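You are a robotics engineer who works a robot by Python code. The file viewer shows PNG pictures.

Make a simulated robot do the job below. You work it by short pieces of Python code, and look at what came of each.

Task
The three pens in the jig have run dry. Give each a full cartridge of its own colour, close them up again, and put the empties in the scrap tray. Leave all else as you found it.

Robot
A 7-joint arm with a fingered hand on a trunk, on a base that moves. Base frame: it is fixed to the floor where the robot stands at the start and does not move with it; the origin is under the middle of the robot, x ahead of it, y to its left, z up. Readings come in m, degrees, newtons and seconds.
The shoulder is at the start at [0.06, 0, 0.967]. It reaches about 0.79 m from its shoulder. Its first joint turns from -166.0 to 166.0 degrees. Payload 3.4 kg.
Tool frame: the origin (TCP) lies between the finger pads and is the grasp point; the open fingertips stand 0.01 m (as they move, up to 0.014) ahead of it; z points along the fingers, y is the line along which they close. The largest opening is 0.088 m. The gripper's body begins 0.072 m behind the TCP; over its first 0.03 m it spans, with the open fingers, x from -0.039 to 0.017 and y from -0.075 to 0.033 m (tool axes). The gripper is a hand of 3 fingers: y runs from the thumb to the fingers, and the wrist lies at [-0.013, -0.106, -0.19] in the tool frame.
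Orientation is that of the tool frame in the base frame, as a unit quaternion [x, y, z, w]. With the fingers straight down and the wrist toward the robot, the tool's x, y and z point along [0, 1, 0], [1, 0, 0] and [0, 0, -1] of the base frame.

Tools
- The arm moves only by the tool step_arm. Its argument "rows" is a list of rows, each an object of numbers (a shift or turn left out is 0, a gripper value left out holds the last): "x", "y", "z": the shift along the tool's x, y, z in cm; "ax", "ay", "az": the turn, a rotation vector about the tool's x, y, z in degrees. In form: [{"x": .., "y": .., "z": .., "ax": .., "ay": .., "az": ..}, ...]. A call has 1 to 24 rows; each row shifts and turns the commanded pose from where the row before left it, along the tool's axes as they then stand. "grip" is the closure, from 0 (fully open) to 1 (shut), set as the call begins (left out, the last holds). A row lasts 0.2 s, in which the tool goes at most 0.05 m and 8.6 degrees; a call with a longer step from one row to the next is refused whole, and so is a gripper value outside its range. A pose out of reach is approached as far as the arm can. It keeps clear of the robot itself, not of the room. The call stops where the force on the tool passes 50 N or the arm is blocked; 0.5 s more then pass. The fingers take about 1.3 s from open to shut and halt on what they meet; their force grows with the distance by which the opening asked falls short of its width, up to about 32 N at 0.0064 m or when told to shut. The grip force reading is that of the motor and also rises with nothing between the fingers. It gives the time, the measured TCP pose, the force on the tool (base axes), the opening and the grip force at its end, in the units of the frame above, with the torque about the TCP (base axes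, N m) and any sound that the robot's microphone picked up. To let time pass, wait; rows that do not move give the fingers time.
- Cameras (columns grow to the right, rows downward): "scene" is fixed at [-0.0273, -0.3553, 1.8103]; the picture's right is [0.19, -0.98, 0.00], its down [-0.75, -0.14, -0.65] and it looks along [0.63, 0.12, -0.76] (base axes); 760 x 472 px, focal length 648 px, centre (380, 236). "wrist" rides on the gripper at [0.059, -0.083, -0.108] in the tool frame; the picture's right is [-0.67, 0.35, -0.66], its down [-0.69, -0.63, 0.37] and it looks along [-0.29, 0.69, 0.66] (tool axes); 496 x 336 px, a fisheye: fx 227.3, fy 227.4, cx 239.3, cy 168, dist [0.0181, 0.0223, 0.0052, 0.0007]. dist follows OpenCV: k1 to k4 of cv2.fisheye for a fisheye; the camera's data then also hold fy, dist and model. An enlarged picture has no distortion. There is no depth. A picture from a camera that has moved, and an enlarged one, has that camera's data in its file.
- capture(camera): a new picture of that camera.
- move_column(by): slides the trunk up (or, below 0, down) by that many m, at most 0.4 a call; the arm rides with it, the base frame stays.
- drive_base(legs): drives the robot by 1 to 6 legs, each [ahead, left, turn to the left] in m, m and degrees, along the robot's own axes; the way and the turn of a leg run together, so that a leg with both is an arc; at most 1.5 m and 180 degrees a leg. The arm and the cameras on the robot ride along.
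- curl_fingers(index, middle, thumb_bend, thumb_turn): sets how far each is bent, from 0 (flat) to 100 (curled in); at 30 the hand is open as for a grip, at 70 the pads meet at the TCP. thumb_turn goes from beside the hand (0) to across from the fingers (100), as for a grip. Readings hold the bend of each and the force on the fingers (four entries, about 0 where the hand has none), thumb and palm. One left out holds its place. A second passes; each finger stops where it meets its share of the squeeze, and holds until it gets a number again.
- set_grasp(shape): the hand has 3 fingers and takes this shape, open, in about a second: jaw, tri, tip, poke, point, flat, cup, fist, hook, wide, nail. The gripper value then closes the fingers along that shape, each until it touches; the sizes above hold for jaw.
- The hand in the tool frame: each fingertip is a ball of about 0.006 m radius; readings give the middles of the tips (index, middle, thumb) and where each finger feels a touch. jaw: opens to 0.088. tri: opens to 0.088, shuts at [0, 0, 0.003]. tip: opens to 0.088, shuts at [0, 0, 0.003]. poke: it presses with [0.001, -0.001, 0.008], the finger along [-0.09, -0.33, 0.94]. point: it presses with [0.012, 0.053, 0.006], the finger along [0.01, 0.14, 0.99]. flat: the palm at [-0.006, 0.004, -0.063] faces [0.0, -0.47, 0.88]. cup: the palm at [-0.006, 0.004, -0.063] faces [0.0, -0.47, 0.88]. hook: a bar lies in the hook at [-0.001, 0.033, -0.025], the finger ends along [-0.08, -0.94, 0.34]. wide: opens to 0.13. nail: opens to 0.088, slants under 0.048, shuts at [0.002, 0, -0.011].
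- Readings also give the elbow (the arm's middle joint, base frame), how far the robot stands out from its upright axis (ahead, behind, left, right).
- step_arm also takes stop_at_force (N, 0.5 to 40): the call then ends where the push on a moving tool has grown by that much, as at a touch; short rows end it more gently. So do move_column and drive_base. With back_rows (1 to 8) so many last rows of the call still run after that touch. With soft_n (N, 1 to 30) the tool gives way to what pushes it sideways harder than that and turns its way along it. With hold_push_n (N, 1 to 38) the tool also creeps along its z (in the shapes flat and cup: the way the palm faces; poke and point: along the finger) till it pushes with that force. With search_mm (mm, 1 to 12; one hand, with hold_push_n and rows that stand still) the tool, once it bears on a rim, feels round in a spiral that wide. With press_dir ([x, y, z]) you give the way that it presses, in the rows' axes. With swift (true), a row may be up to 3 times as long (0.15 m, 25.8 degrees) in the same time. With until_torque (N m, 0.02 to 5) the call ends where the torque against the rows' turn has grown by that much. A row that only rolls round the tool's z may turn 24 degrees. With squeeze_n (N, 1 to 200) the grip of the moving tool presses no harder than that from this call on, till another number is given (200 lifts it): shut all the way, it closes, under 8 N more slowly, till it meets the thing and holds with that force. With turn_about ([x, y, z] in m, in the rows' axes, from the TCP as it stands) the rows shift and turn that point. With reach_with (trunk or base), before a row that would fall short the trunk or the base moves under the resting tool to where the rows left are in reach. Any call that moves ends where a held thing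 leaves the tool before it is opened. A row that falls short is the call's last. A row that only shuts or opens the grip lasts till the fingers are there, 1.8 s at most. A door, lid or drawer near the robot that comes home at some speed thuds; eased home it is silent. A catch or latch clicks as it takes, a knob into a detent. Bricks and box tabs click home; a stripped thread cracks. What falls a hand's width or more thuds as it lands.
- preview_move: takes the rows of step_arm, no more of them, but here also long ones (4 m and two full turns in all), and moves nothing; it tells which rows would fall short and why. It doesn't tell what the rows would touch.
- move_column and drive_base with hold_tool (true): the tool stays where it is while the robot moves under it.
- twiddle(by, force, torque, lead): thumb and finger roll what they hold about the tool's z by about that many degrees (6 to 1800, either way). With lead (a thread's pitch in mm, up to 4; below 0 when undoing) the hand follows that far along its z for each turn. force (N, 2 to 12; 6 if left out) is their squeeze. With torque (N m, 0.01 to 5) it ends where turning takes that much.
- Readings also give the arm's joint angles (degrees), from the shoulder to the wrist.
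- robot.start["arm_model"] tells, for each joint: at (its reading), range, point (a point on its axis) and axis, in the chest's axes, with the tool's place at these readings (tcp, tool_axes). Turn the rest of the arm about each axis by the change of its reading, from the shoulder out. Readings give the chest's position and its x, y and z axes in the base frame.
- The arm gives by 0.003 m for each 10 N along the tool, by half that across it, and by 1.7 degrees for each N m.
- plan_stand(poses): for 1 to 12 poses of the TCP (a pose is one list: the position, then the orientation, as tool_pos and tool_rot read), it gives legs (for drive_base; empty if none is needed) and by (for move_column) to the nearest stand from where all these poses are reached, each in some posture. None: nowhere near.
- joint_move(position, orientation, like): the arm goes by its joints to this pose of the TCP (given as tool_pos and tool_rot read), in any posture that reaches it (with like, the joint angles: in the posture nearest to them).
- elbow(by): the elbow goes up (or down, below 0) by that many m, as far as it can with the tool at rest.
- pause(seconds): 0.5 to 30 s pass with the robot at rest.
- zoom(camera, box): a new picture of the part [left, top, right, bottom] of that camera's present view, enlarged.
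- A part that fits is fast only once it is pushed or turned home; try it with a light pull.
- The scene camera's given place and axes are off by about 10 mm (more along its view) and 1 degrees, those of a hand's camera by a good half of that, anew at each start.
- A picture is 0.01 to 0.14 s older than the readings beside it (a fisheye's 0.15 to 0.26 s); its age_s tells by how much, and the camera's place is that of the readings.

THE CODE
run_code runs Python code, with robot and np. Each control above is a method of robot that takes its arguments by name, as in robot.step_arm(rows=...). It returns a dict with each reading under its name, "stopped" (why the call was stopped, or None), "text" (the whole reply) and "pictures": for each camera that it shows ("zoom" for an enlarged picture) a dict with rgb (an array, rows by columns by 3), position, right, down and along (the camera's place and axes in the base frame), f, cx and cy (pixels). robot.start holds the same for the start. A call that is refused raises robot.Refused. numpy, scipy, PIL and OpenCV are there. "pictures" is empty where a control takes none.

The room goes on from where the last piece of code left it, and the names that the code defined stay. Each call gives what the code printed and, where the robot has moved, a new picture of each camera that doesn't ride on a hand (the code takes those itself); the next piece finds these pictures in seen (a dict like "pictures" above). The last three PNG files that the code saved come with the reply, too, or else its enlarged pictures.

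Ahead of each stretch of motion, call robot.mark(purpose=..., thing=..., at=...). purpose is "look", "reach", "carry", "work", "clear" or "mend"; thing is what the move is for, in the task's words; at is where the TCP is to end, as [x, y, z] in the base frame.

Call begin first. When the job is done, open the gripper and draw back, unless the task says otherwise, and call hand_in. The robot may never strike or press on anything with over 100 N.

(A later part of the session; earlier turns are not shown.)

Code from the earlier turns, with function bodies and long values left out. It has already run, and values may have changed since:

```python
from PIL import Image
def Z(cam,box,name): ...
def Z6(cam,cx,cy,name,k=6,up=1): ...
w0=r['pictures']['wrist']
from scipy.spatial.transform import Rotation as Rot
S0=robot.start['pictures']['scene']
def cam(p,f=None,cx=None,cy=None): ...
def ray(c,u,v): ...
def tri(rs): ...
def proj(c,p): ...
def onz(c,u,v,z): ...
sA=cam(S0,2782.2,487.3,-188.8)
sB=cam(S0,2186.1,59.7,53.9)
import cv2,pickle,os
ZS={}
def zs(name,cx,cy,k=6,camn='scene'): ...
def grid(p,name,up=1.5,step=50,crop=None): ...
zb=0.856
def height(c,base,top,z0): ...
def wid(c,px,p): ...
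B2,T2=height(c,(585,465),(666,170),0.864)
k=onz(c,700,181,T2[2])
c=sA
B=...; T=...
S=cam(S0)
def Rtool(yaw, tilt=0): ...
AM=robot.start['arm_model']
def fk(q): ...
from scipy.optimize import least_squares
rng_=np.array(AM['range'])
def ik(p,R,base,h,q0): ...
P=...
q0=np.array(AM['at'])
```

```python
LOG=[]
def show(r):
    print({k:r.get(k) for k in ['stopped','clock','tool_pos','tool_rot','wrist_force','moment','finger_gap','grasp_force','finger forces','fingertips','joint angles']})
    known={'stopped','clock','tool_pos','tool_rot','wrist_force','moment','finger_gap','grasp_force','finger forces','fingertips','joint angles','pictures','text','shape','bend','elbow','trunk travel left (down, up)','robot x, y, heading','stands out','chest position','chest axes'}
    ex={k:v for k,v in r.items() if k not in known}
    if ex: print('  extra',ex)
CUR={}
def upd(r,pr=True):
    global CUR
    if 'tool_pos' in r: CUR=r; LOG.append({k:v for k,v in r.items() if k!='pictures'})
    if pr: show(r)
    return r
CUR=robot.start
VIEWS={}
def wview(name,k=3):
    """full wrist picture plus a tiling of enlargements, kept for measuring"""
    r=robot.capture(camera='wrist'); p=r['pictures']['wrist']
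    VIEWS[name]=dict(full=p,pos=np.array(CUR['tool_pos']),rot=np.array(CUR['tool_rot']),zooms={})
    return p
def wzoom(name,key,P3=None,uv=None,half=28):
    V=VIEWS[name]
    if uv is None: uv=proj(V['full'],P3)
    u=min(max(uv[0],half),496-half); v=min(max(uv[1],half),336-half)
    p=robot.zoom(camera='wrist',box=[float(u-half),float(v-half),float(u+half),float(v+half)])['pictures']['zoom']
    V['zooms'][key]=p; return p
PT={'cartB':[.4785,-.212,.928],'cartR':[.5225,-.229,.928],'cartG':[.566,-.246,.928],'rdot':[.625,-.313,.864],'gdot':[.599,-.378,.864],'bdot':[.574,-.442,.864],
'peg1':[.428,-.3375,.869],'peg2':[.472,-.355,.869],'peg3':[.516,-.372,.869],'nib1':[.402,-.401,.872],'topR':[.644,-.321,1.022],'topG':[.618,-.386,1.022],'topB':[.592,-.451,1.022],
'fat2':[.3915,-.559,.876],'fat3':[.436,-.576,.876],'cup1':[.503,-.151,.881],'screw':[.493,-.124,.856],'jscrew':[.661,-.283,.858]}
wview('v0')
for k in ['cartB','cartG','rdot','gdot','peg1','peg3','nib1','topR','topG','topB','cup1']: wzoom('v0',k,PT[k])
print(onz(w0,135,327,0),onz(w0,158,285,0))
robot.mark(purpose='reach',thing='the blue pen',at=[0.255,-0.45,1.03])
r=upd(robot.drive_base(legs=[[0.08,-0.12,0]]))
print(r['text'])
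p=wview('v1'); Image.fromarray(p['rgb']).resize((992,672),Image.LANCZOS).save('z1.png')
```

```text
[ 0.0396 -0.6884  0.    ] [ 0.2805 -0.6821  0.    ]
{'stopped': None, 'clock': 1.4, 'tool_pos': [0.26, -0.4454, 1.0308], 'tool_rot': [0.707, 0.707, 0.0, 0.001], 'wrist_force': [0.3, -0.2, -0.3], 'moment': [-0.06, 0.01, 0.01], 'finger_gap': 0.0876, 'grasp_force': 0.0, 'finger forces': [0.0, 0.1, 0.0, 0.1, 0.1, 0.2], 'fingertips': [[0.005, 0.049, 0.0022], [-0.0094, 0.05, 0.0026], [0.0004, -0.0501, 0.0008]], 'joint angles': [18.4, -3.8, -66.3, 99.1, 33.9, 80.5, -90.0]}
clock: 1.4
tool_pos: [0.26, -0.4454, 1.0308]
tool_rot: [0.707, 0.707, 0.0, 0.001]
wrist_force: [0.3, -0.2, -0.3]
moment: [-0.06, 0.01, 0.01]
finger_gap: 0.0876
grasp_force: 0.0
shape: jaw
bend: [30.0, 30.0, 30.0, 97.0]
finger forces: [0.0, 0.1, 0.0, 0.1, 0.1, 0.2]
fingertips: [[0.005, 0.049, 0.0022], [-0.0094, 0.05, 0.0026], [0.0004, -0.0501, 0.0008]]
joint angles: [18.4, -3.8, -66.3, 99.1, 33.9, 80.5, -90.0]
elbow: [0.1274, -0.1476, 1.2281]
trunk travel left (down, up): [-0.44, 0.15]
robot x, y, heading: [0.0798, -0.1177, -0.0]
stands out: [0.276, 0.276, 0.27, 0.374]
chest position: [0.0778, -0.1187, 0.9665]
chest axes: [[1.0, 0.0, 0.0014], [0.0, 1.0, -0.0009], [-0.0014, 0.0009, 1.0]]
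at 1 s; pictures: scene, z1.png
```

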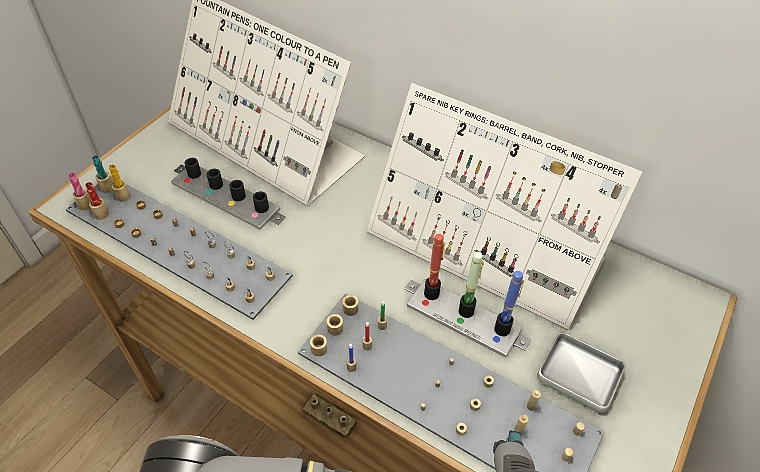

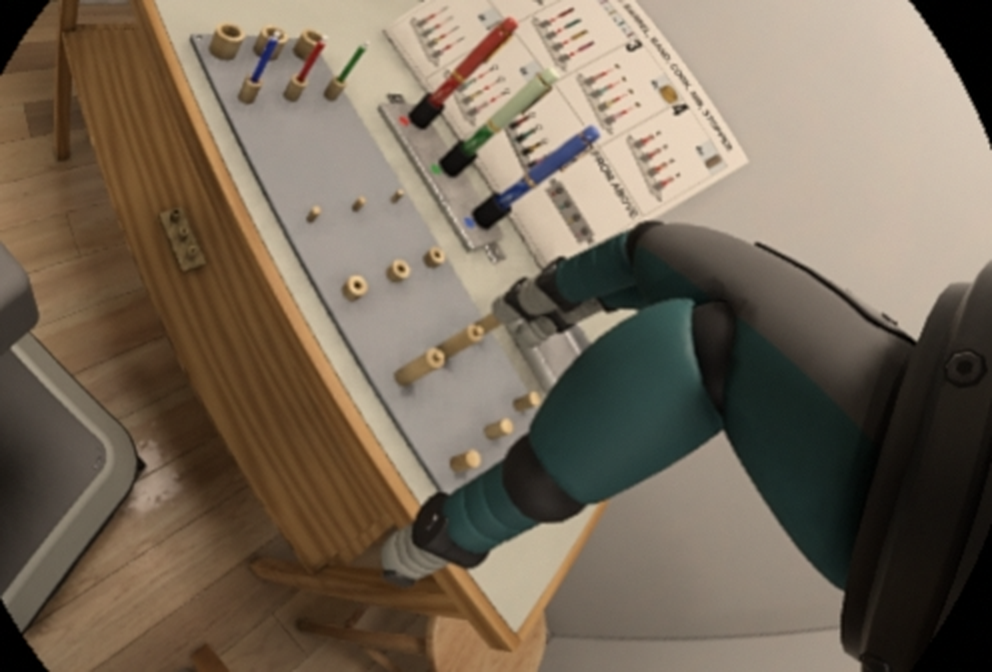

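```python
PT.update(nib2=[.446,-.418,.872],nib3=[.490,-.435,.872],tall1=[.3755,-.471,.905],tall2=[.42,-.488,.905],tall3=[.464,-.505,.905],fat1=[.347,-.542,.876])
for k in ['cartB','cartR','cartG','rdot','gdot','bdot','peg1','peg2','peg3','nib1','nib2','nib3','topR','topG','topB','cup1','fat1','fat2','fat3','tall1']: wzoom('v1',k,PT[k])
from scipy.spatial.transform import Slerp
def pose(): return np.array(CUR['tool_pos'],float),Rot.from_quat(CUR['tool_rot'])
def rows_of(ps,Rs,p0=None,R0=None):
    if p0 is None: p0,R0=pose()
    rows=[]
    for p,R in zip(ps,Rs):
        d=R0.inv().apply(np.array(p)-p0)*100; w=(R0.inv()*R).as_rotvec(degrees=True)
        rows.append(dict(zip(['x','y','z','ax','ay','az'],[round(float(a),4) for a in np.r_[d,w]])))
        p0,R0=np.array(p),R
    return rows
def path(wps,R1=None,step=0.035,blend=0.025,turn=6.5,rspan=(0,1),p0=None,R0=None,nmin=1,ease=True):
    """rows along straight legs with rounded corners, eased at both ends"""
    if p0 is None: p0,R0=pose()
    if R1 is None: R1=R0
    W=[p0]+[np.array(w,float) for w in wps]; pts=[W[0]]
    for i in range(1,len(W)-1):
        a,b,c=W[i-1],W[i],W[i+1]; la,lc=np.linalg.norm(b-a),np.linalg.norm(c-b)
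        bl=blend[i-1] if np.ndim(blend) else blend
        ra,rc=min(bl,la*(0.5 if i>1 else 1)),min(bl,lc*(0.5 if i<len(W)-2 else 1))
        s=b+(a-b)/max(la,1e-9)*ra; e=b+(c-b)/max(lc,1e-9)*rc
        for t in np.linspace(0,1,12): pts.append((1-t)**2*s+2*t*(1-t)*b+t*t*e)
    pts.append(W[-1]); pts=np.array(pts)
    L=np.r_[0,np.cumsum(np.linalg.norm(np.diff(pts,axis=0),axis=1)+1e-12)]
    ang=np.degrees((R0.inv()*R1).magnitude())/(rspan[1]-rspan[0])
    m=max(L[-1]/step,ang/turn)
    n=max(int(np.ceil(m+(1 if ease and m>1 else 0))),nmin,1)
    w=np.ones(n)
    if ease and n>=3: w[0]=0.55; w[-1]=0.45
    s=np.cumsum(w)/w.sum()
    ps=[np.array([np.interp(x*L[-1],L,pts[:,j]) for j in range(3)]) for x in s]
    sl=Slerp([0,1],Rot.concatenate([R0,R1]))
    Rs=[sl(float(np.clip((x-rspan[0])/(rspan[1]-rspan[0]),0,1))) for x in s]
    return rows_of(ps,Rs,p0,R0)
def go(wps,R1=None,pr=True,**kw):
    pk={k:kw.pop(k) for k in ['step','blend','turn','rspan','nmin','ease','p0','R0'] if k in kw}
    rows=path(wps,R1,**pk); assert len(rows)<=24,len(rows)
    r=upd(robot.step_arm(rows=rows,**kw),pr)
    p,R=pose()
    if pr: print('  rows',len(rows),'pos err mm',(p-np.array(wps[-1]))*1000,'rot err',None if R1 is None else (R*R1.inv()).as_rotvec(degrees=True))
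    return r
robot.mark(purpose='reach',thing="the blue pen's cap",at=[0.43,-0.45,1.055])
upd(robot.set_grasp(shape='tip'))
r=go([[0.43,-0.45,1.055]],Rtool(-18),grip=0.45)
p=wview('v2'); Image.fromarray(p['rgb']).resize((992,672),Image.LANCZOS).save('z1.png')
```

```text
{'stopped': None, 'clock': 2.3, 'tool_pos': [0.2598, -0.4471, 1.0306], 'tool_rot': [0.707, 0.707, 0.0, 0.001], 'wrist_force': [-0.3, 0.1, -0.1], 'moment': [-0.02, 0.03, 0.0], 'finger_gap': 0.088, 'grasp_force': 0.2, 'finger forces': [0.0, 0.0, 0.0, 0.0, 0.0, 0.1], 'fingertips': [[0.0004, 0.0485, 0.0025], [-0.0073, -0.0034, -0.0376], [0.0004, -0.0501, 0.0008]], 'joint angles': [18.4, -3.8, -66.3, 99.1, 33.9, 80.5, -90.0]}
{'stopped': None, 'clock': 4.0, 'tool_pos': [0.4319, -0.4484, 1.0561], 'tool_rot': [0.808, 0.589, 0.0, -0.002], 'wrist_force': [0.9, -0.7, 0.0], 'moment': [-0.02, -0.02, 0.01], 'finger_gap': 0.0485, 'grasp_force': 0.0, 'finger forces': [0.0, 0.0, 0.0, 0.1, 0.1, 0.0], 'fingertips': [[-0.0005, 0.03, 0.0035], [-0.007, -0.0028, -0.0403], [0.0002, -0.0305, 0.0033]], 'joint angles': [10.4, 5.7, -51.7, 88.5, 32.4, 62.8, -51.5]}
  extra {"joints allow a turn about the tool's z of": [140.0, -60.0]}
  rows 6 pos err mm [1.9 1.6 1.1] rot err [0.1854 0.1347 0.1811]
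at 4 s; pictures: scene, z1.png
```

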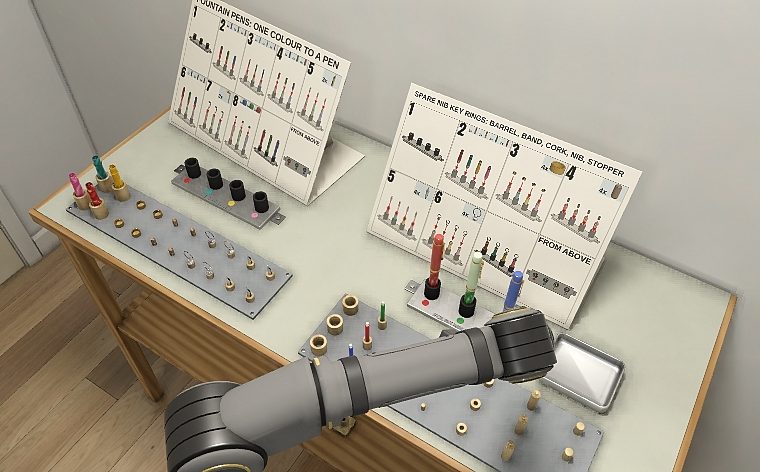

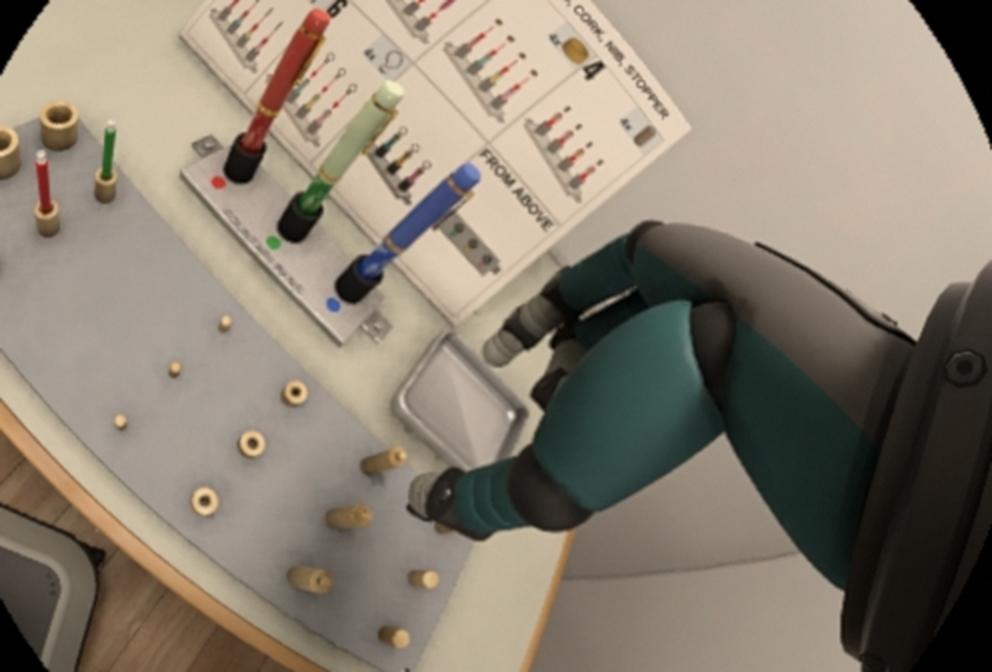

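```python
for k in ['cartR','cartG','rdot','gdot','bdot','peg1','peg2','peg3','nib1','nib2','nib3','topR','topG','topB','fat1','fat2','tall1','tall2','tall3']: wzoom('v2',k,PT[k])
def montage(items,name,cols=5,size=248):
    rows=(len(items)+cols-1)//cols; M=np.zeros((rows*size,cols*size,3),np.uint8)
    for i,(lab,im) in enumerate(items):
        t=cv2.resize(im,(size,size),interpolation=cv2.INTER_AREA).copy(); cv2.putText(t,lab,(3,14),0,0.5,(255,0,255),1)
        M[i//cols*size:(i//cols+1)*size,i%cols*size:(i%cols+1)*size]=t
    Image.fromarray(M).save(name)
for i,v in enumerate(['v0','v1','v2']):
    montage([(k,p['rgb']) for k,p in VIEWS[v]['zooms'].items()],f'z{i+1}.png')
print({k:v for k,v in VIEWS['v2']['zooms']['bdot'].items() if k!='rgb'},VIEWS['v2']['zooms']['bdot']['rgb'].shape)
```

```text
{'position': array([ 0.3717, -0.3667,  1.1656]), 'right': array([ 0.128 , -0.7454,  0.6541]), 'down': array([-0.8109, -0.4584, -0.3637]), 'along': array([ 0.571 , -0.4839, -0.6632]), 'f': 1788.9, 'cx': 846.5, 'cy': 353.4, 'age_s': 0.207} (496, 496, 3)
at 4 s; pictures: z1.png, z2.png, z3.png
```

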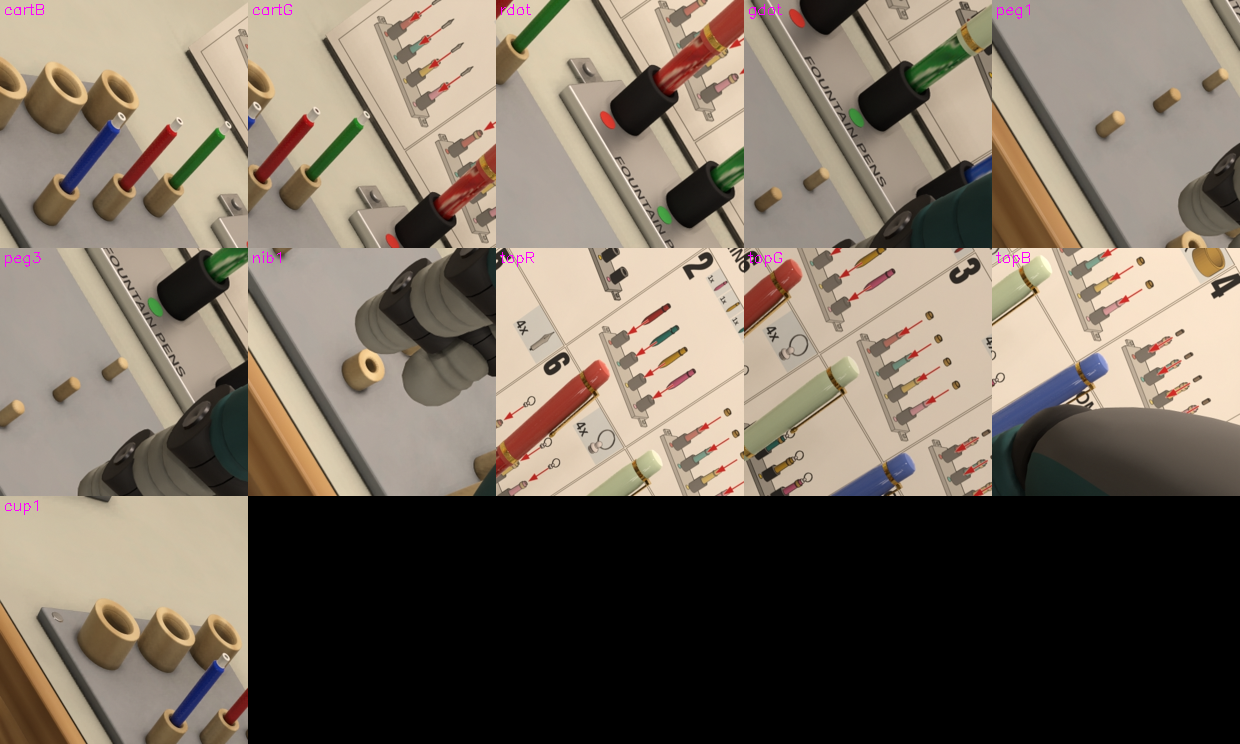

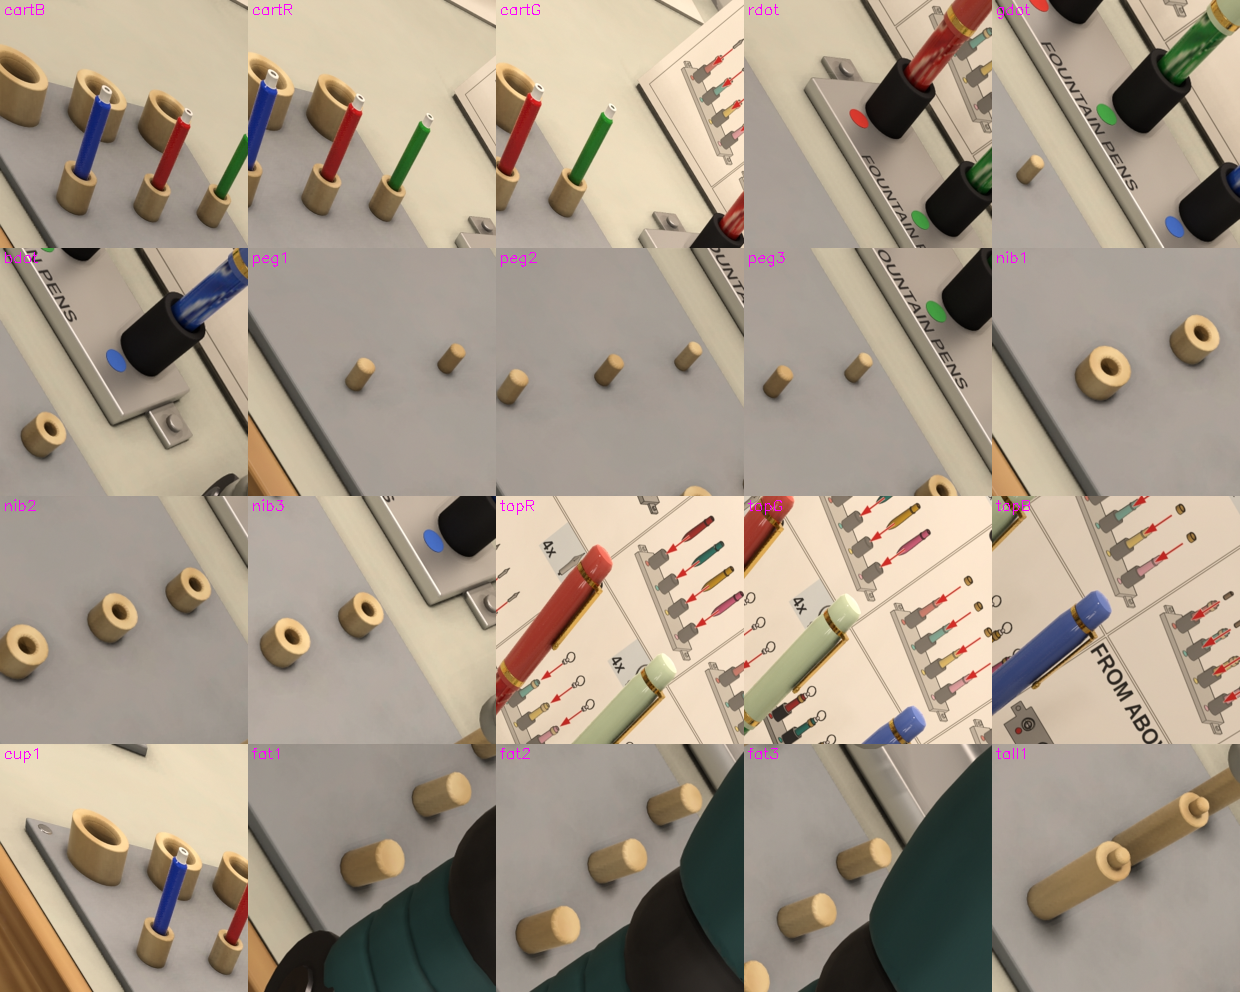

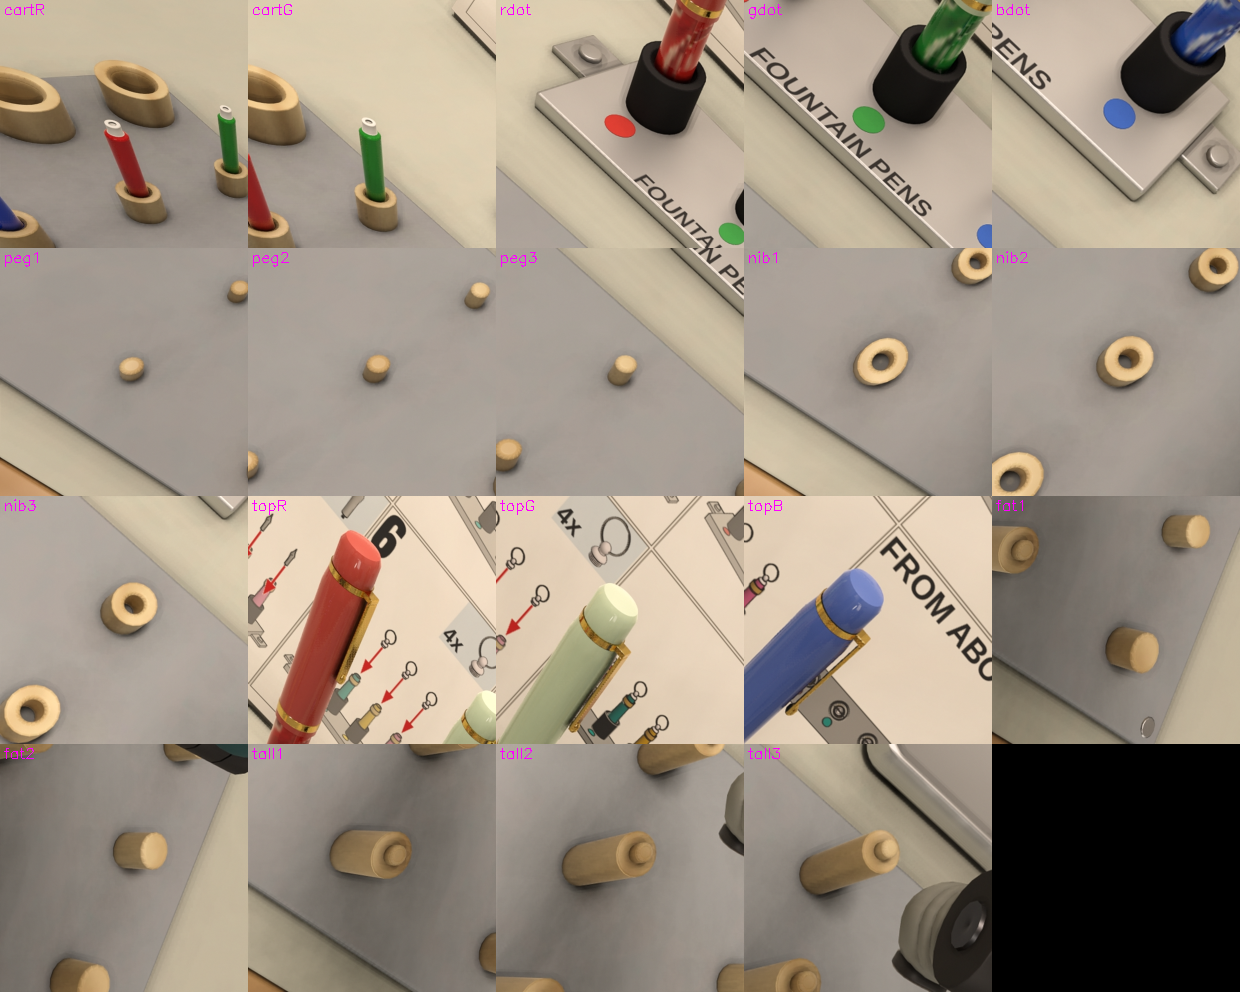

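```python
OBS=[]  # (view, picture, point, u, v, sigma px)
def addm(v,tile,pt,x,y,s=2.0): OBS.append((v,cam(VIEWS[v]['zooms'][tile]),pt,2*x+0.5,2*y+0.5,s))
for a in [('cartB','cartB',122,116),('cartB','cartR',179,121),('cartG','cartG',118,114),('peg1','peg1',126,118),('peg3','peg3',121,116),('peg3','peg2',73,135),('nib1','nib1',123,118),('topR','topR',108,121,5),('topG','topG',109,117,5),('topB','topB',112,115,5)]: addm('v0',*a)
for a in [('cartB','cartB',107,90),('cartR','cartR',112,97),('cartG','cartG',116,107),('peg1','peg1',119,118),('peg2','peg2',120,114),('peg3','peg3',121,112),('nib1','nib1',117,119),('nib2','nib2',119,115),('nib3','nib3',119,112),('topR','topR',107,57,5),('topG','topG',108,106,5),('topB','topB',111,105,5),('fat1','fat1',143,113),('fat2','fat2',138,110),('fat3','fat3',137,109)]: addm('v1',*a)
for a in [('cartR','cartR',112,124),('cartG','cartG',120,121),('peg1','peg1',131,118),('peg2','peg2',131,116),('peg3','peg3',130,116),('nib1','nib1',137,112),('nib2','nib2',137,110),('nib3','nib3',133,107),('topR','topR',114,49,5),('topG','topG',125,102,5),('topB','topB',122,90,5),('fat1','fat1',154,156),('fat2','fat2',154,106)]: addm('v2',*a)
for c,pt,u,v in [(sA,'cartB',362,279),(sA,'cartR',433,185),(sA,'cartG',500,96),(ZS['pegs'],'peg3',362,40),(ZS['pegs'],'peg2',278,173),(ZS['pegs'],'peg1',190,313),(ZS['pegs'],'nib3',584,163),(ZS['pegs'],'nib2',505,302),(ZS['pegs'],'nib1',421,448),(ZS['posts'],'fat3',624,241),(ZS['posts'],'fat2',555,396),(ZS['penG'],'topG',427,27),(ZS['penG'],'topB',672,141),(sB,'topR',259,58)]:
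    OBS.append(('s',cam(c),pt,u,v,2.5 if pt[:3]=='top' else 1.2))
def dot(p,col,near):
    im=p['rgb'].astype(float); i='rgb'.index(col); o=[j for j in range(3) if j!=i]
    sc=im[...,i]-np.maximum(im[...,o[0]],im[...,o[1]])
    m=(sc>{'r':70,'g':25,'b':35}[col]).astype(np.uint8)
    n,lab,st,ce=cv2.connectedComponentsWithStats(m)
    ok=[j for j in range(1,n) if st[j,4]>200]
    j=min(ok,key=lambda j:np.linalg.norm(ce[j]-near)); return ce[j],st[j,4]
for v in ['v0','v1','v2']:
    for k in ['rdot','gdot','bdot']:
        if k in VIEWS[v]['zooms']:
            p=VIEWS[v]['zooms'][k]; c,a=dot(p,k[0],proj(p,PT[k])); OBS.append((v,cam(p),k,c[0],c[1],0.8)); print(v,k,c,a)
for k,z in [('rdot','penG'),('gdot','penG'),('bdot','penB')]:
    p=ZS[z]; c,a=dot(p,k[0],proj(p,PT[k])); OBS.append(('s',cam(p),k,c[0],c[1],0.5)); print(k,c,a)
def corr(c,x,dv=None):
    """camera with mount correction x (shift and turn in its own axes) and optional world shift"""
    M=np.c_[c['right'],c['down'],c['along']]; U,_,Vt=np.linalg.svd(M); M=U@Vt
    d=dict(c); d['position']=np.array(c['position'])+M@x[:3]; M2=M@Rot.from_rotvec(x[3:6]).as_matrix()
    if dv is not None: d['position']=d['position']+dv[:3]; M2=Rot.from_rotvec(dv[3:]).as_matrix()@M2
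    d['right'],d['down'],d['along']=M2.T; return d
SAME=[['rdot','gdot','bdot'],['peg1','peg2','peg3'],['nib1','nib2','nib3'],['cartB','cartR','cartG'],['topR','topG','topB'],['fat1','fat2','fat3']]
def bundle(extra=None,vs=None):
    global XS,XW,PB,DV
    names=sorted({o[2] for o in OBS}); views=sorted({o[0] for o in OBS}-{'s'})
    def un(x): return x[:6],x[6:12],{v:x[12+6*i:18+6*i] for i,v in enumerate(views)},{n:x[12+6*len(views)+3*i:15+6*len(views)+3*i] for i,n in enumerate(names)}
    def f(x):
        xs,xw,dv,Pn=un(x); r=[]
        for v,c,pt,u,vv,s in OBS:
            cc=corr(c,xs) if v=='s' else corr(c,xw,dv[v]); r+=list((proj(cc,Pn[pt])-[u,vv])/s)
        r+=list(xs/np.r_[.007,.007,.012,[.012]*3])+list(xw/np.r_[[.004]*3,[.007]*3])
        for v in views: r+=list(dv[v]/(np.r_[.0015,.0015,.0005,[.002]*3] if v in('v0','v1') else np.r_[[.0004]*3,[.0015]*3]))
        for g in SAME:
            for a,b in zip(g,g[1:]): r.append((Pn[a][2]-Pn[b][2])/0.0002)
        if extra: r+=list(extra(xs,xw,dv,Pn))
        return np.array(r)
    x0=np.r_[np.zeros(12+6*len(views)),np.concatenate([PT[n] for n in names])]
    s=least_squares(f,x0,loss='soft_l1',x_scale=0.001); XS,XW,DV,PB=un(s.x)
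    C=np.linalg.inv(s.jac.T@s.jac); sd=un(np.sqrt(np.diag(C)))
    print('cost',s.cost,len(s.fun)); print('scene',XS[:3]*1000,np.degrees(XS[3:]),'sd',sd[0][:3]*1000); print('wrist',XW[:3]*1000,np.degrees(XW[3:]),'sd',sd[1][:3]*1000,np.degrees(sd[1][3:]))
    for v in views: print(v,DV[v][:3]*1000,np.degrees(DV[v][3:]))
    for n in names: print(n,PB[n],sd[3][n]*1000)
    rr=s.fun[:2*len(OBS)].reshape(-1,2); print('worst',[(OBS[i][0],OBS[i][2],np.round(rr[i],1)) for i in np.argsort(-np.abs(rr).max(1))[:5]])
bundle()
```

```text
v0 rdot [223.0799 239.7678] 676
v0 gdot [224.562  235.0096] 726
v1 rdot [229.6076 236.5095] 897
v1 gdot [228.9857 228.2147] 1118
v1 bdot [232.0017 224.7163] 1195
v2 rdot [247.5461 251.3989] 2093
v2 gdot [249.1004 239.0688] 2600
v2 bdot [254.4052 227.0615] 2927
rdot [112.2373 312.5769] 1222
gdot [321.1557 419.7435] 1349
bdot [328.7745 423.4202] 1397
cost 18.531924404741364 168
scene [ -6.0725   0.1471 -21.4545] [ 0.1751  0.0505 -1.2927] sd [5.3876 5.4234 6.7457]
wrist [2.3702 4.995  1.8606] [-0.0112  0.0571  0.7713] sd [4.6094 5.1017 4.2961] [0.2389 0.2104 0.3152]
v0 [-0.0744  0.4745  0.1215] [-0.0661 -0.1144  0.0046]
v1 [ 2.9305 -2.7489 -0.183 ] [ 0.0651  0.0936 -0.0912]
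v2 [-0.0807  0.0486  0.0259] [ 0.0091 -0.0043  0.0266]
bdot [ 0.5754 -0.4431  0.8662] [5.8013 4.936  5.4154]
cartB [ 0.4706 -0.2125  0.9368] [5.7864 5.7844 5.1456]
cartG [ 0.561  -0.2456  0.9368] [6.1173 5.7388 5.1478]
cartR [ 0.5158 -0.2292  0.9368] [5.9287 5.7509 5.1448]
fat1 [ 0.3469 -0.5488  0.885 ] [4.553  4.1949 5.3083]
fat2 [ 0.3917 -0.5649  0.885 ] [4.6754 4.2184 5.3091]
fat3 [ 0.4366 -0.5818  0.885 ] [4.8553 4.2698 5.3125]
gdot [ 0.5997 -0.3773  0.8662] [6.1447 5.2448 5.4166]
nib1 [ 0.4003 -0.4037  0.875 ] [5.0191 4.7693 5.2793]
nib2 [ 0.4455 -0.4205  0.875 ] [5.1637 4.757  5.2815]
nib3 [ 0.4906 -0.4369  0.875 ] [5.3477 4.7736 5.285 ]
peg1 [ 0.4243 -0.3399  0.876 ] [5.2785 5.0931 5.2799]
peg2 [ 0.4694 -0.3566  0.8759] [5.4306 5.074  5.2821]
peg3 [ 0.5144 -0.3734  0.8759] [5.6104 5.0735 5.2858]
rdot [ 0.624  -0.3117  0.8662] [6.523  5.6056 5.4195]
topB [ 0.5964 -0.4509  1.0267] [5.7331 4.8991 5.0221]
topG [ 0.6205 -0.3851  1.0267] [6.096  5.1887 5.022 ]
topR [ 0.6439 -0.3196  1.0267] [6.6215 5.5451 5.0242]
worst [('v2', 'nib1', array([1.5, 0.3])), ('v2', 'peg2', array([-0.5, -1. ])), ('v0', 'cartB', array([-0.9,  0.4])), ('v2', 'peg1', array([ 0.5, -0.9])), ('v0', 'peg3', array([ 0.9, -0.6]))]
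at 4 s; pictures: none, as the robot has not moved
```

```python
def tipw(i,st=None):
    st=st or CUR
    return np.array(st['tool_pos'])+Rot.from_quat(st['tool_rot']).apply(st['fingertips'][i])
def draw_ball(im,c,P,r,col,up=1):
    d=P-c['position']; D=np.linalg.norm(d); d/=D; a=np.cross(d,[0,0,1.]); a/=np.linalg.norm(a); b=np.cross(d,a)
    pts=np.array([proj(c,P+r*(np.cos(t)*a+np.sin(t)*b)) for t in np.linspace(0,2*np.pi,60)])
    cv2.polylines(im,[np.round(((pts+0.5)*up-0.5)*16).astype(np.int32)],True,col,1,cv2.LINE_AA,4)
ims=[]
for i in (0,2):
    p=wzoom('v2',f'tip{i}',tipw(i),half=28); im=p['rgb'].copy()
    draw_ball(im,corr(cam(p),np.zeros(6)),tipw(i),0.006,(255,0,0)); draw_ball(im,corr(cam(p),XW),tipw(i),0.006,(0,255,0)); ims.append(im)
Image.fromarray(np.hstack(ims)).save('z1.png')
p=robot.zoom(camera='wrist',box=[180,110,340,270])['pictures']['zoom']; Image.fromarray(p['rgb']).resize((900,900),Image.LANCZOS).save('z2.png')
```

```text
at 4 s; pictures: z1.png, z2.png
```

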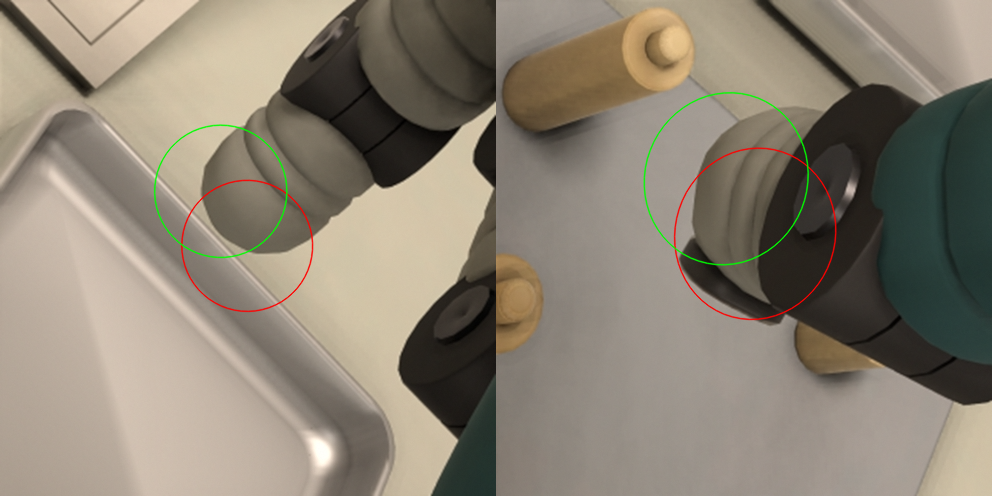

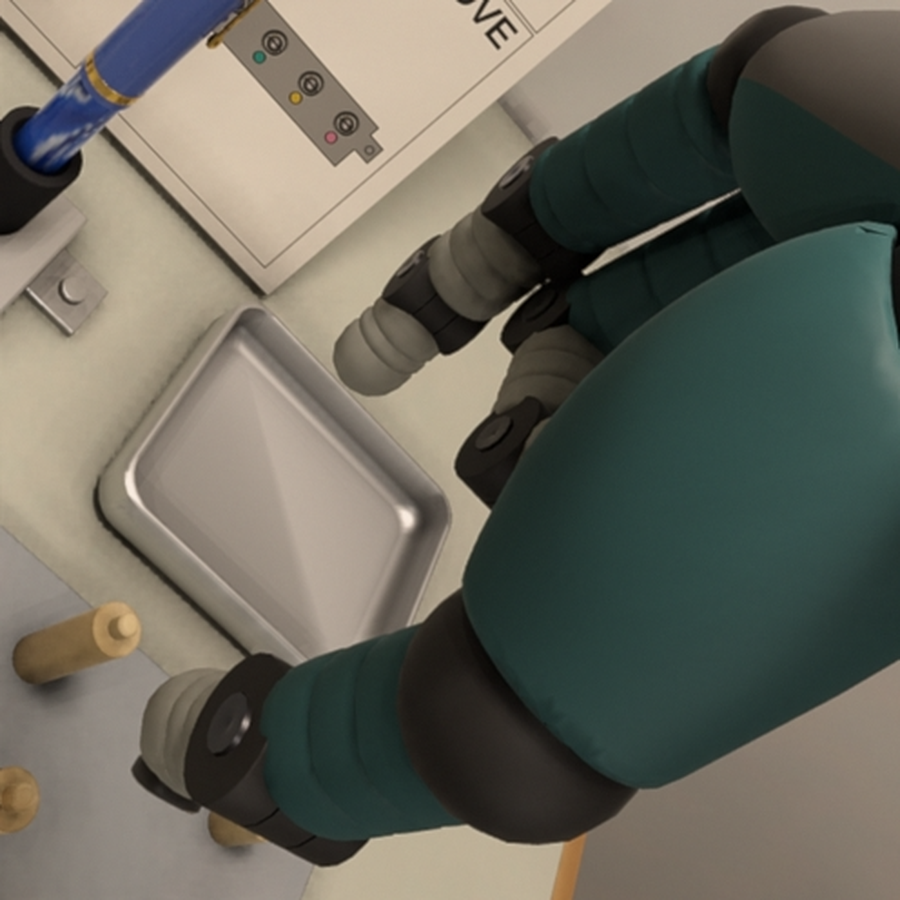

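```python
TIPOBS=[(cam(VIEWS['v2']['zooms']['tip0']),tipw(0),267,188,6),(cam(VIEWS['v2']['zooms']['tip2']),tipw(2),280,205,9)]
def extra(xs,xw,dv,Pn):
    r=[]
    for c,P3,u,v,s in TIPOBS: r+=list((proj(corr(c,xw),P3)-[u,v])/s)
    return r
bundle(extra); print(extra(XS,XW,DV,PB))
ims=[]
for i in (0,2):
    p=VIEWS['v2']['zooms'][f'tip{i}']; im=p['rgb'].copy(); draw_ball(im,corr(cam(p),XW),tipw(i),0.006,(0,255,0)); ims.append(im)
Image.fromarray(np.hstack(ims)).save('z1.png')
```

```text
cost 19.626282788862053 172
scene [ -6.4581   1.4206 -16.2337] [ 0.1583  0.098  -1.1666] sd [4.0249 3.6957 5.5187]
wrist [-1.694   4.9706  7.4341] [-0.0936  0.0663  0.8748] sd [0.6455 0.8079 2.3175] [0.2237 0.1967 0.2742]
v0 [-0.1199  0.506   0.141 ] [-0.0687 -0.1234  0.0046]
v1 [ 2.7546 -3.1104 -0.1905] [ 0.0609  0.0904 -0.0922]
v2 [-0.0733  0.0491  0.0218] [ 0.0081 -0.0017  0.0275]
bdot [ 0.5782 -0.4431  0.8592] [2.1492 1.8658 2.559 ]
cartB [ 0.4739 -0.2119  0.9301] [2.1491 1.8803 2.2669]
cartG [ 0.5643 -0.2453  0.93  ] [2.3554 1.9001 2.2668]
cartR [ 0.5191 -0.2287  0.93  ] [2.1994 1.8693 2.2631]
fat1 [ 0.3491 -0.5486  0.878 ] [1.441  1.8784 2.4892]
fat2 [ 0.394  -0.5648  0.878 ] [1.5109 1.937  2.488 ]
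fat3 [ 0.4389 -0.5818  0.878 ] [1.6957 2.0566 2.4944]
gdot [ 0.6028 -0.3773  0.8592] [2.3975 1.8657 2.562 ]
nib1 [ 0.4029 -0.4033  0.8681] [1.4933 1.5594 2.4082]
nib2 [ 0.4481 -0.4202  0.8681] [1.5827 1.5868 2.411 ]
nib3 [ 0.4933 -0.4367  0.8681] [1.7491 1.6718 2.4168]
peg1 [ 0.4271 -0.3394  0.8691] [1.6689 1.5865 2.3972]
peg2 [ 0.4723 -0.3563  0.869 ] [1.774  1.6039 2.3988]
peg3 [ 0.5173 -0.3731  0.869 ] [1.9245 1.6606 2.4047]
rdot [ 0.6273 -0.3116  0.8592] [2.7078 1.9825 2.5686]
topB [ 0.5993 -0.4511  1.02  ] [2.3127 1.9386 2.0845]
topG [ 0.6236 -0.3852  1.0201] [2.5495 1.9253 2.0838]
topR [ 0.6473 -0.3196  1.02  ] [3.082  2.0359 2.0887]
worst [('v2', 'nib1', array([1.5, 0.2])), ('v2', 'peg2', array([-0.5, -1. ])), ('v0', 'cartB', array([-1. ,  0.4])), ('v2', 'peg1', array([ 0.5, -1. ])), ('v0', 'peg3', array([ 0.9, -0.6]))]
[np.float64(0.09073834415535013), np.float64(0.31361438813718223), np.float64(-0.2671875016563503), np.float64(-0.36612023782222675)]
at 4 s; pictures: z1.png
```

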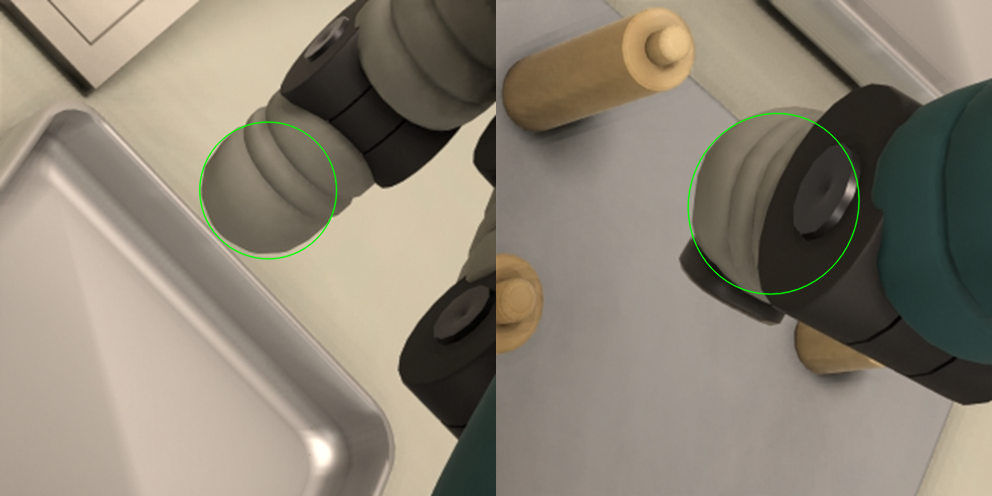

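```python
import time
robot.mark(purpose='reach',thing="the blue pen's cap",at=[0.599,-0.451,1.042])
r=go([[0.575,-0.451,1.06],[0.599,-0.451,1.042]],Rtool(-30),blend=0.03)
def settle(): time.sleep(0.45)
settle()
p=wview('v3'); Image.fromarray(p['rgb']).resize((992,672),Image.LANCZOS).save('z1.png')
def cw(p): return corr(cam(p),XW)
def cs(p): return corr(cam(p),XS)
def wz(name,key,P3,half=28): return wzoom(name,key,uv=proj(cw(VIEWS[name]['full']),P3),half=half)
ks=['rdot','gdot','bdot','peg1','peg2','peg3','nib1','nib2','nib3','topR','topG','topB','fat1','fat2','fat3','cartG']
ks=[k for k in ks if 5<proj(cw(p),PB[k])[0]<491 and 5<proj(cw(p),PB[k])[1]<331]
for k in ks: wz('v3',k,PB[k])
def marked(p,P3,c=None):
    im=p['rgb'].copy(); c=c or cw(p)
    for Q in np.atleast_2d(P3):
        u,v=proj(c,Q); cv2.drawMarker(im,(int(round(u)),int(round(v))),(0,255,255),cv2.MARKER_CROSS,12,1)
    return im
montage([(k,marked(VIEWS['v3']['zooms'][k],PB[k])) for k in ks],'z2.png')
print(VIEWS['v3']['full']['position'],[VIEWS['v3']['zooms'][k]['position'] for k in ks[-2:]])
```

```text
{'stopped': None, 'clock': 5.8, 'tool_pos': [0.598, -0.4516, 1.0411], 'tool_rot': [0.867, 0.499, 0.001, 0.002], 'wrist_force': [-0.9, 0.1, 0.2], 'moment': [-0.02, -0.01, 0.0], 'finger_gap': 0.0485, 'grasp_force': 0.1, 'finger forces': [0.1, 0.1, 0.0, 0.1, 0.1, 0.0], 'fingertips': [[-0.0005, 0.03, 0.0035], [-0.007, -0.0028, -0.0403], [0.0002, -0.0305, 0.0033]], 'joint angles': [12.6, 34.4, -46.7, 58.4, 38.8, 61.2, -23.9]}
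  extra {"joints allow a turn about the tool's z of": [60.0, -40.0]}
  rows 6 pos err mm [-1.  -0.6 -0.9] rot err [-0.1411 -0.2138 -0.155 ]
[ 0.555  -0.3594  1.1487] [array([ 0.555 , -0.3594,  1.1487]), array([ 0.555 , -0.3594,  1.1487])]
at 6 s; pictures: scene, z1.png, z2.png
```

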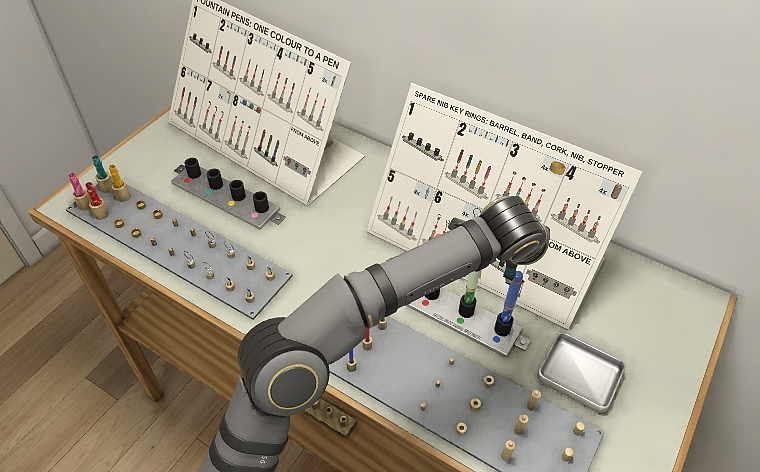

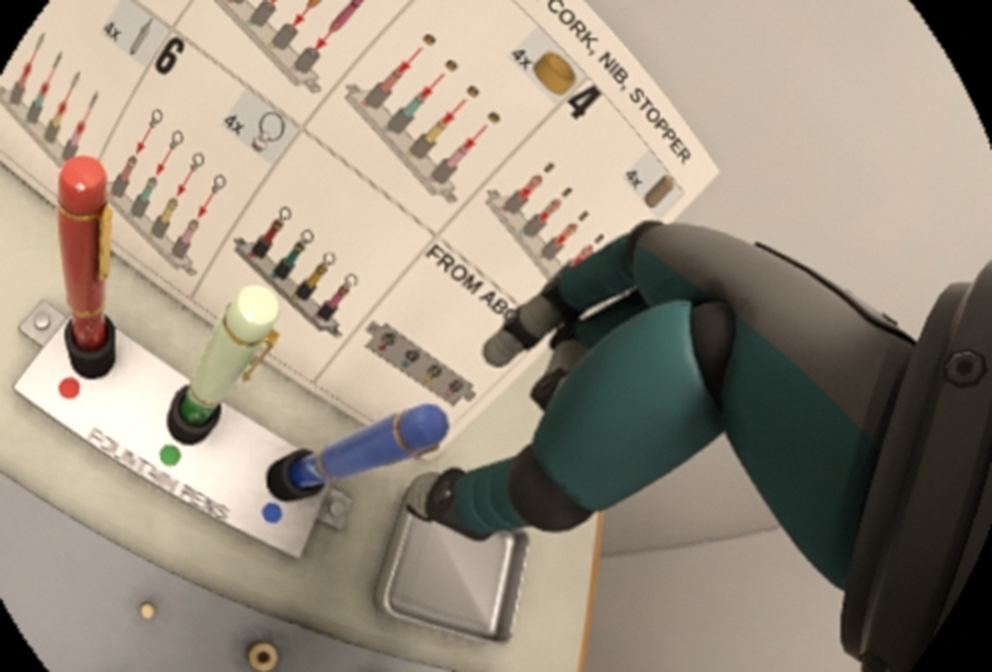

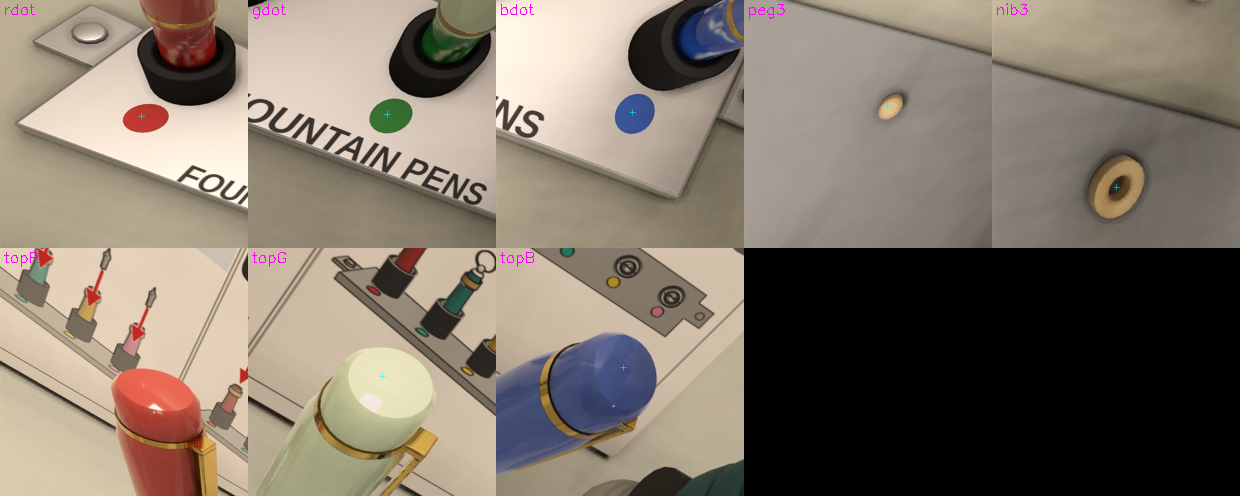

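```python
for a in [('topR','topR',156,141,4),('topG','topG',144,133,4),('topB','topB',129,125,4),('peg3','peg3',147,107),('nib3','nib3',123,190,3)]: addm('v3',*a)
for k in ['rdot','gdot','bdot']:
    p=VIEWS['v3']['zooms'][k]; c,a=dot(p,k[0],proj(cw(p),PB[k])); OBS.append(('v3',cam(p),k,c[0],c[1],0.8))
bundle(extra)
from scipy.ndimage import map_coordinates,gaussian_filter
def edges(p,c,A,B,r,n=24,win=0.0022):
    """outline points of a cylinder near the predicted outline; r is a number or (rA,rB)"""
    im=gaussian_filter(p['rgb'].astype(float),(0.8,0.8,0)); H,W=im.shape[:2]
    A,B=np.array(A,float),np.array(B,float); ax=(B-A)/np.linalg.norm(B-A); out=[]
    rr=(r,r) if np.isscalar(r) else r
    for t in np.linspace(0,1,n):
        Q=A+t*(B-A); s=np.cross(ax,Q-c['position']); s/=np.linalg.norm(s); rad=rr[0]+t*(rr[1]-rr[0])
        for sg in(-1,1):
            a=proj(c,Q+sg*s*(rad-win)); b=proj(c,Q+sg*s*(rad+win))
            if min(a[0],b[0],a[1],b[1])<3 or max(a[0],b[0])>W-4 or max(a[1],b[1])>H-4: continue
            m=max(int(np.linalg.norm(b-a)*2),8); L=a+np.linspace(0,1,m)[:,None]*(b-a)
            v=np.stack([map_coordinates(im[...,j],[L[:,1],L[:,0]],order=1) for j in range(3)],1)
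            g=np.linalg.norm(np.gradient(v,axis=0),axis=1); i=int(np.argmax(g))
            if i in(0,m-1) or g[i]<1.5: continue
            lo,hi=max(i-3,0),min(i+4,m); wg=g[lo:hi]**2
            out.append((sg,t,(L[lo:hi]*wg[:,None]).sum(0)/wg.sum()))
    return out
def fitcyl(pcs,A,B,r,fix_r=False,vertical=False,taper=False,wins=(0.0025,0.0012),name=None,prior=None,n=24):
    """pcs: list of (picture, corrected camera). Gives the axis' ends at the heights of A and B, and the radii."""
    A,B=np.array(A,float),np.array(B,float); rr=np.array((r,r) if np.isscalar(r) else r,float)
    for win in wins:
        E=[(c,edges(p,c,A,B,tuple(rr),n=n,win=win)) for p,c in pcs]
        RY=[(sg,t,*ray(c,*uv)) for c,e in E for sg,t,uv in e]
        def un(x):
            a=A+np.r_[x[0:2],0]; b=B+np.r_[x[2:4],0]
            if vertical: b=np.r_[a[:2],B[2]]
            return a,b,(rr if fix_r else rr+(x[4:6] if taper else x[4]))
        def f(x):
            a,b,q=un(x); ax=(b-a)/np.linalg.norm(b-a); res=[]
            for sg,t,o,d in RY:
                nn=np.cross(ax,d); nn/=np.linalg.norm(nn); res.append((((o-a)@nn)*sg-(q[0]+t*(q[1]-q[0])))/0.0001)
            res+=list(x/0.01)
            if prior: res+=list(prior(a,b,q))
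            return np.array(res)
        s=least_squares(f,np.zeros(6),loss='cauchy',x_scale=0.001); A,B,rr=un(s.x)
    res=s.fun[:len(RY)]; print('fit',A,B,'dia mm',rr*2000,'n',len(RY),'inl',int((abs(res)<2).sum()),'tilt',np.degrees((B-A)[:2]/(B-A)[2]))
    if name:
        ims=[]
        for (p,c),(_,e) in zip(pcs,E):
            im=p['rgb'].copy()
            for sg,t,uv in e: cv2.circle(im,(int(round(uv[0])),int(round(uv[1]))),1,(0,255,0),-1)
            a,b=proj(c,A),proj(c,B); cv2.line(im,tuple(np.round(a).astype(int).tolist()),tuple(np.round(b).astype(int).tolist()),(255,255,0),1)
            if im.shape[1]>496:
                x0=int(np.clip((a[0]+b[0])/2-200,0,im.shape[1]-400)); im=im[:,x0:x0+400]
            ims.append(np.pad(im,((0,496-im.shape[0]),(0,0),(0,0))))
        Image.fromarray(np.hstack(ims)).save(name)
    return A,B,rr
def cwv(v,p): return corr(cam(p),XW,DV.get(v))
pB=wz('v3','capB',[0.599,-0.451,0.975],half=48)
A,B,rr=fitcyl([(pB,cwv('v3',pB)),(ZS['penB'],cs(ZS['penB'])),(VIEWS['v2']['zooms']['topB'],cwv('v2',VIEWS['v2']['zooms']['topB']))],np.r_[PB['topB'][:2],0.945],np.r_[PB['topB'][:2],1.0],0.0083,name='z1.png')
```

```text
cost 24.464946482412255 194
scene [ -7.2202   0.0526 -15.7711] [ 0.0909  0.2042 -0.9083] sd [3.6539 3.1313 4.025 ]
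wrist [-1.698   4.3834  7.1156] [-0.3068  0.0945  1.0076] sd [0.5987 0.6984 2.2756] [0.1702 0.1672 0.2107]
v0 [0.3053 1.1745 0.1922] [-0.0386 -0.1208  0.0031]
v1 [ 2.7469 -2.5562 -0.1822] [ 0.089   0.1161 -0.1229]
v2 [-0.1537 -0.142  -0.1994] [ 0.0037  0.0325 -0.017 ]
v3 [0.0387 0.1559 0.1814] [-0.0277 -0.021   0.0471]
bdot [ 0.5776 -0.4437  0.8588] [1.1447 1.5329 1.7769]
cartB [ 0.4745 -0.2122  0.93  ] [1.6471 1.7602 1.8004]
cartG [ 0.5646 -0.246   0.9299] [1.5789 1.7238 1.7969]
cartR [ 0.5196 -0.2291  0.9299] [1.5696 1.7297 1.7943]
fat1 [ 0.3479 -0.5481  0.8782] [1.2206 1.5036 1.9037]
fat2 [ 0.3926 -0.5645  0.8782] [1.1874 1.4762 1.9019]
fat3 [ 0.4373 -0.5816  0.8782] [1.2347 1.5054 1.9098]
gdot [ 0.6025 -0.3781  0.8588] [1.2788 1.6109 1.779 ]
nib1 [ 0.4023 -0.4031  0.8683] [1.2211 1.4862 1.7852]
nib2 [ 0.4474 -0.4202  0.8684] [1.1722 1.4568 1.7825]
nib3 [ 0.4922 -0.4368  0.8684] [1.1537 1.4674 1.7821]
peg1 [ 0.4269 -0.3393  0.8691] [1.316  1.5539 1.7636]
peg2 [ 0.472  -0.3565  0.8691] [1.2745 1.5309 1.7582]
peg3 [ 0.5168 -0.3736  0.869 ] [1.2273 1.5287 1.7561]
rdot [ 0.6273 -0.3125  0.8588] [1.4757 1.7408 1.785 ]
topB [ 0.5989 -0.4519  1.0195] [1.0419 1.5197 1.7325]
topG [ 0.624  -0.3866  1.0195] [1.2002 1.5541 1.7355]
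topR [ 0.6486 -0.3211  1.0195] [1.5474 1.6857 1.7431]
worst [('v3', 'nib3', array([ 1.9, -0.5])), ('v2', 'nib1', array([1.5, 0.4])), ('s', 'nib3', array([-1.2, -0.1])), ('v0', 'peg3', array([ 1.1, -0.6])), ('v0', 'cartB', array([-1. ,  0.3]))]
fit [ 0.5991 -0.452   0.945 ] [ 0.5991 -0.452   1.    ] dia mm [17.5726 17.5726] n 122 inl 70 tilt [-0.0898 -0.0259]
at 6 s; pictures: z1.png
```

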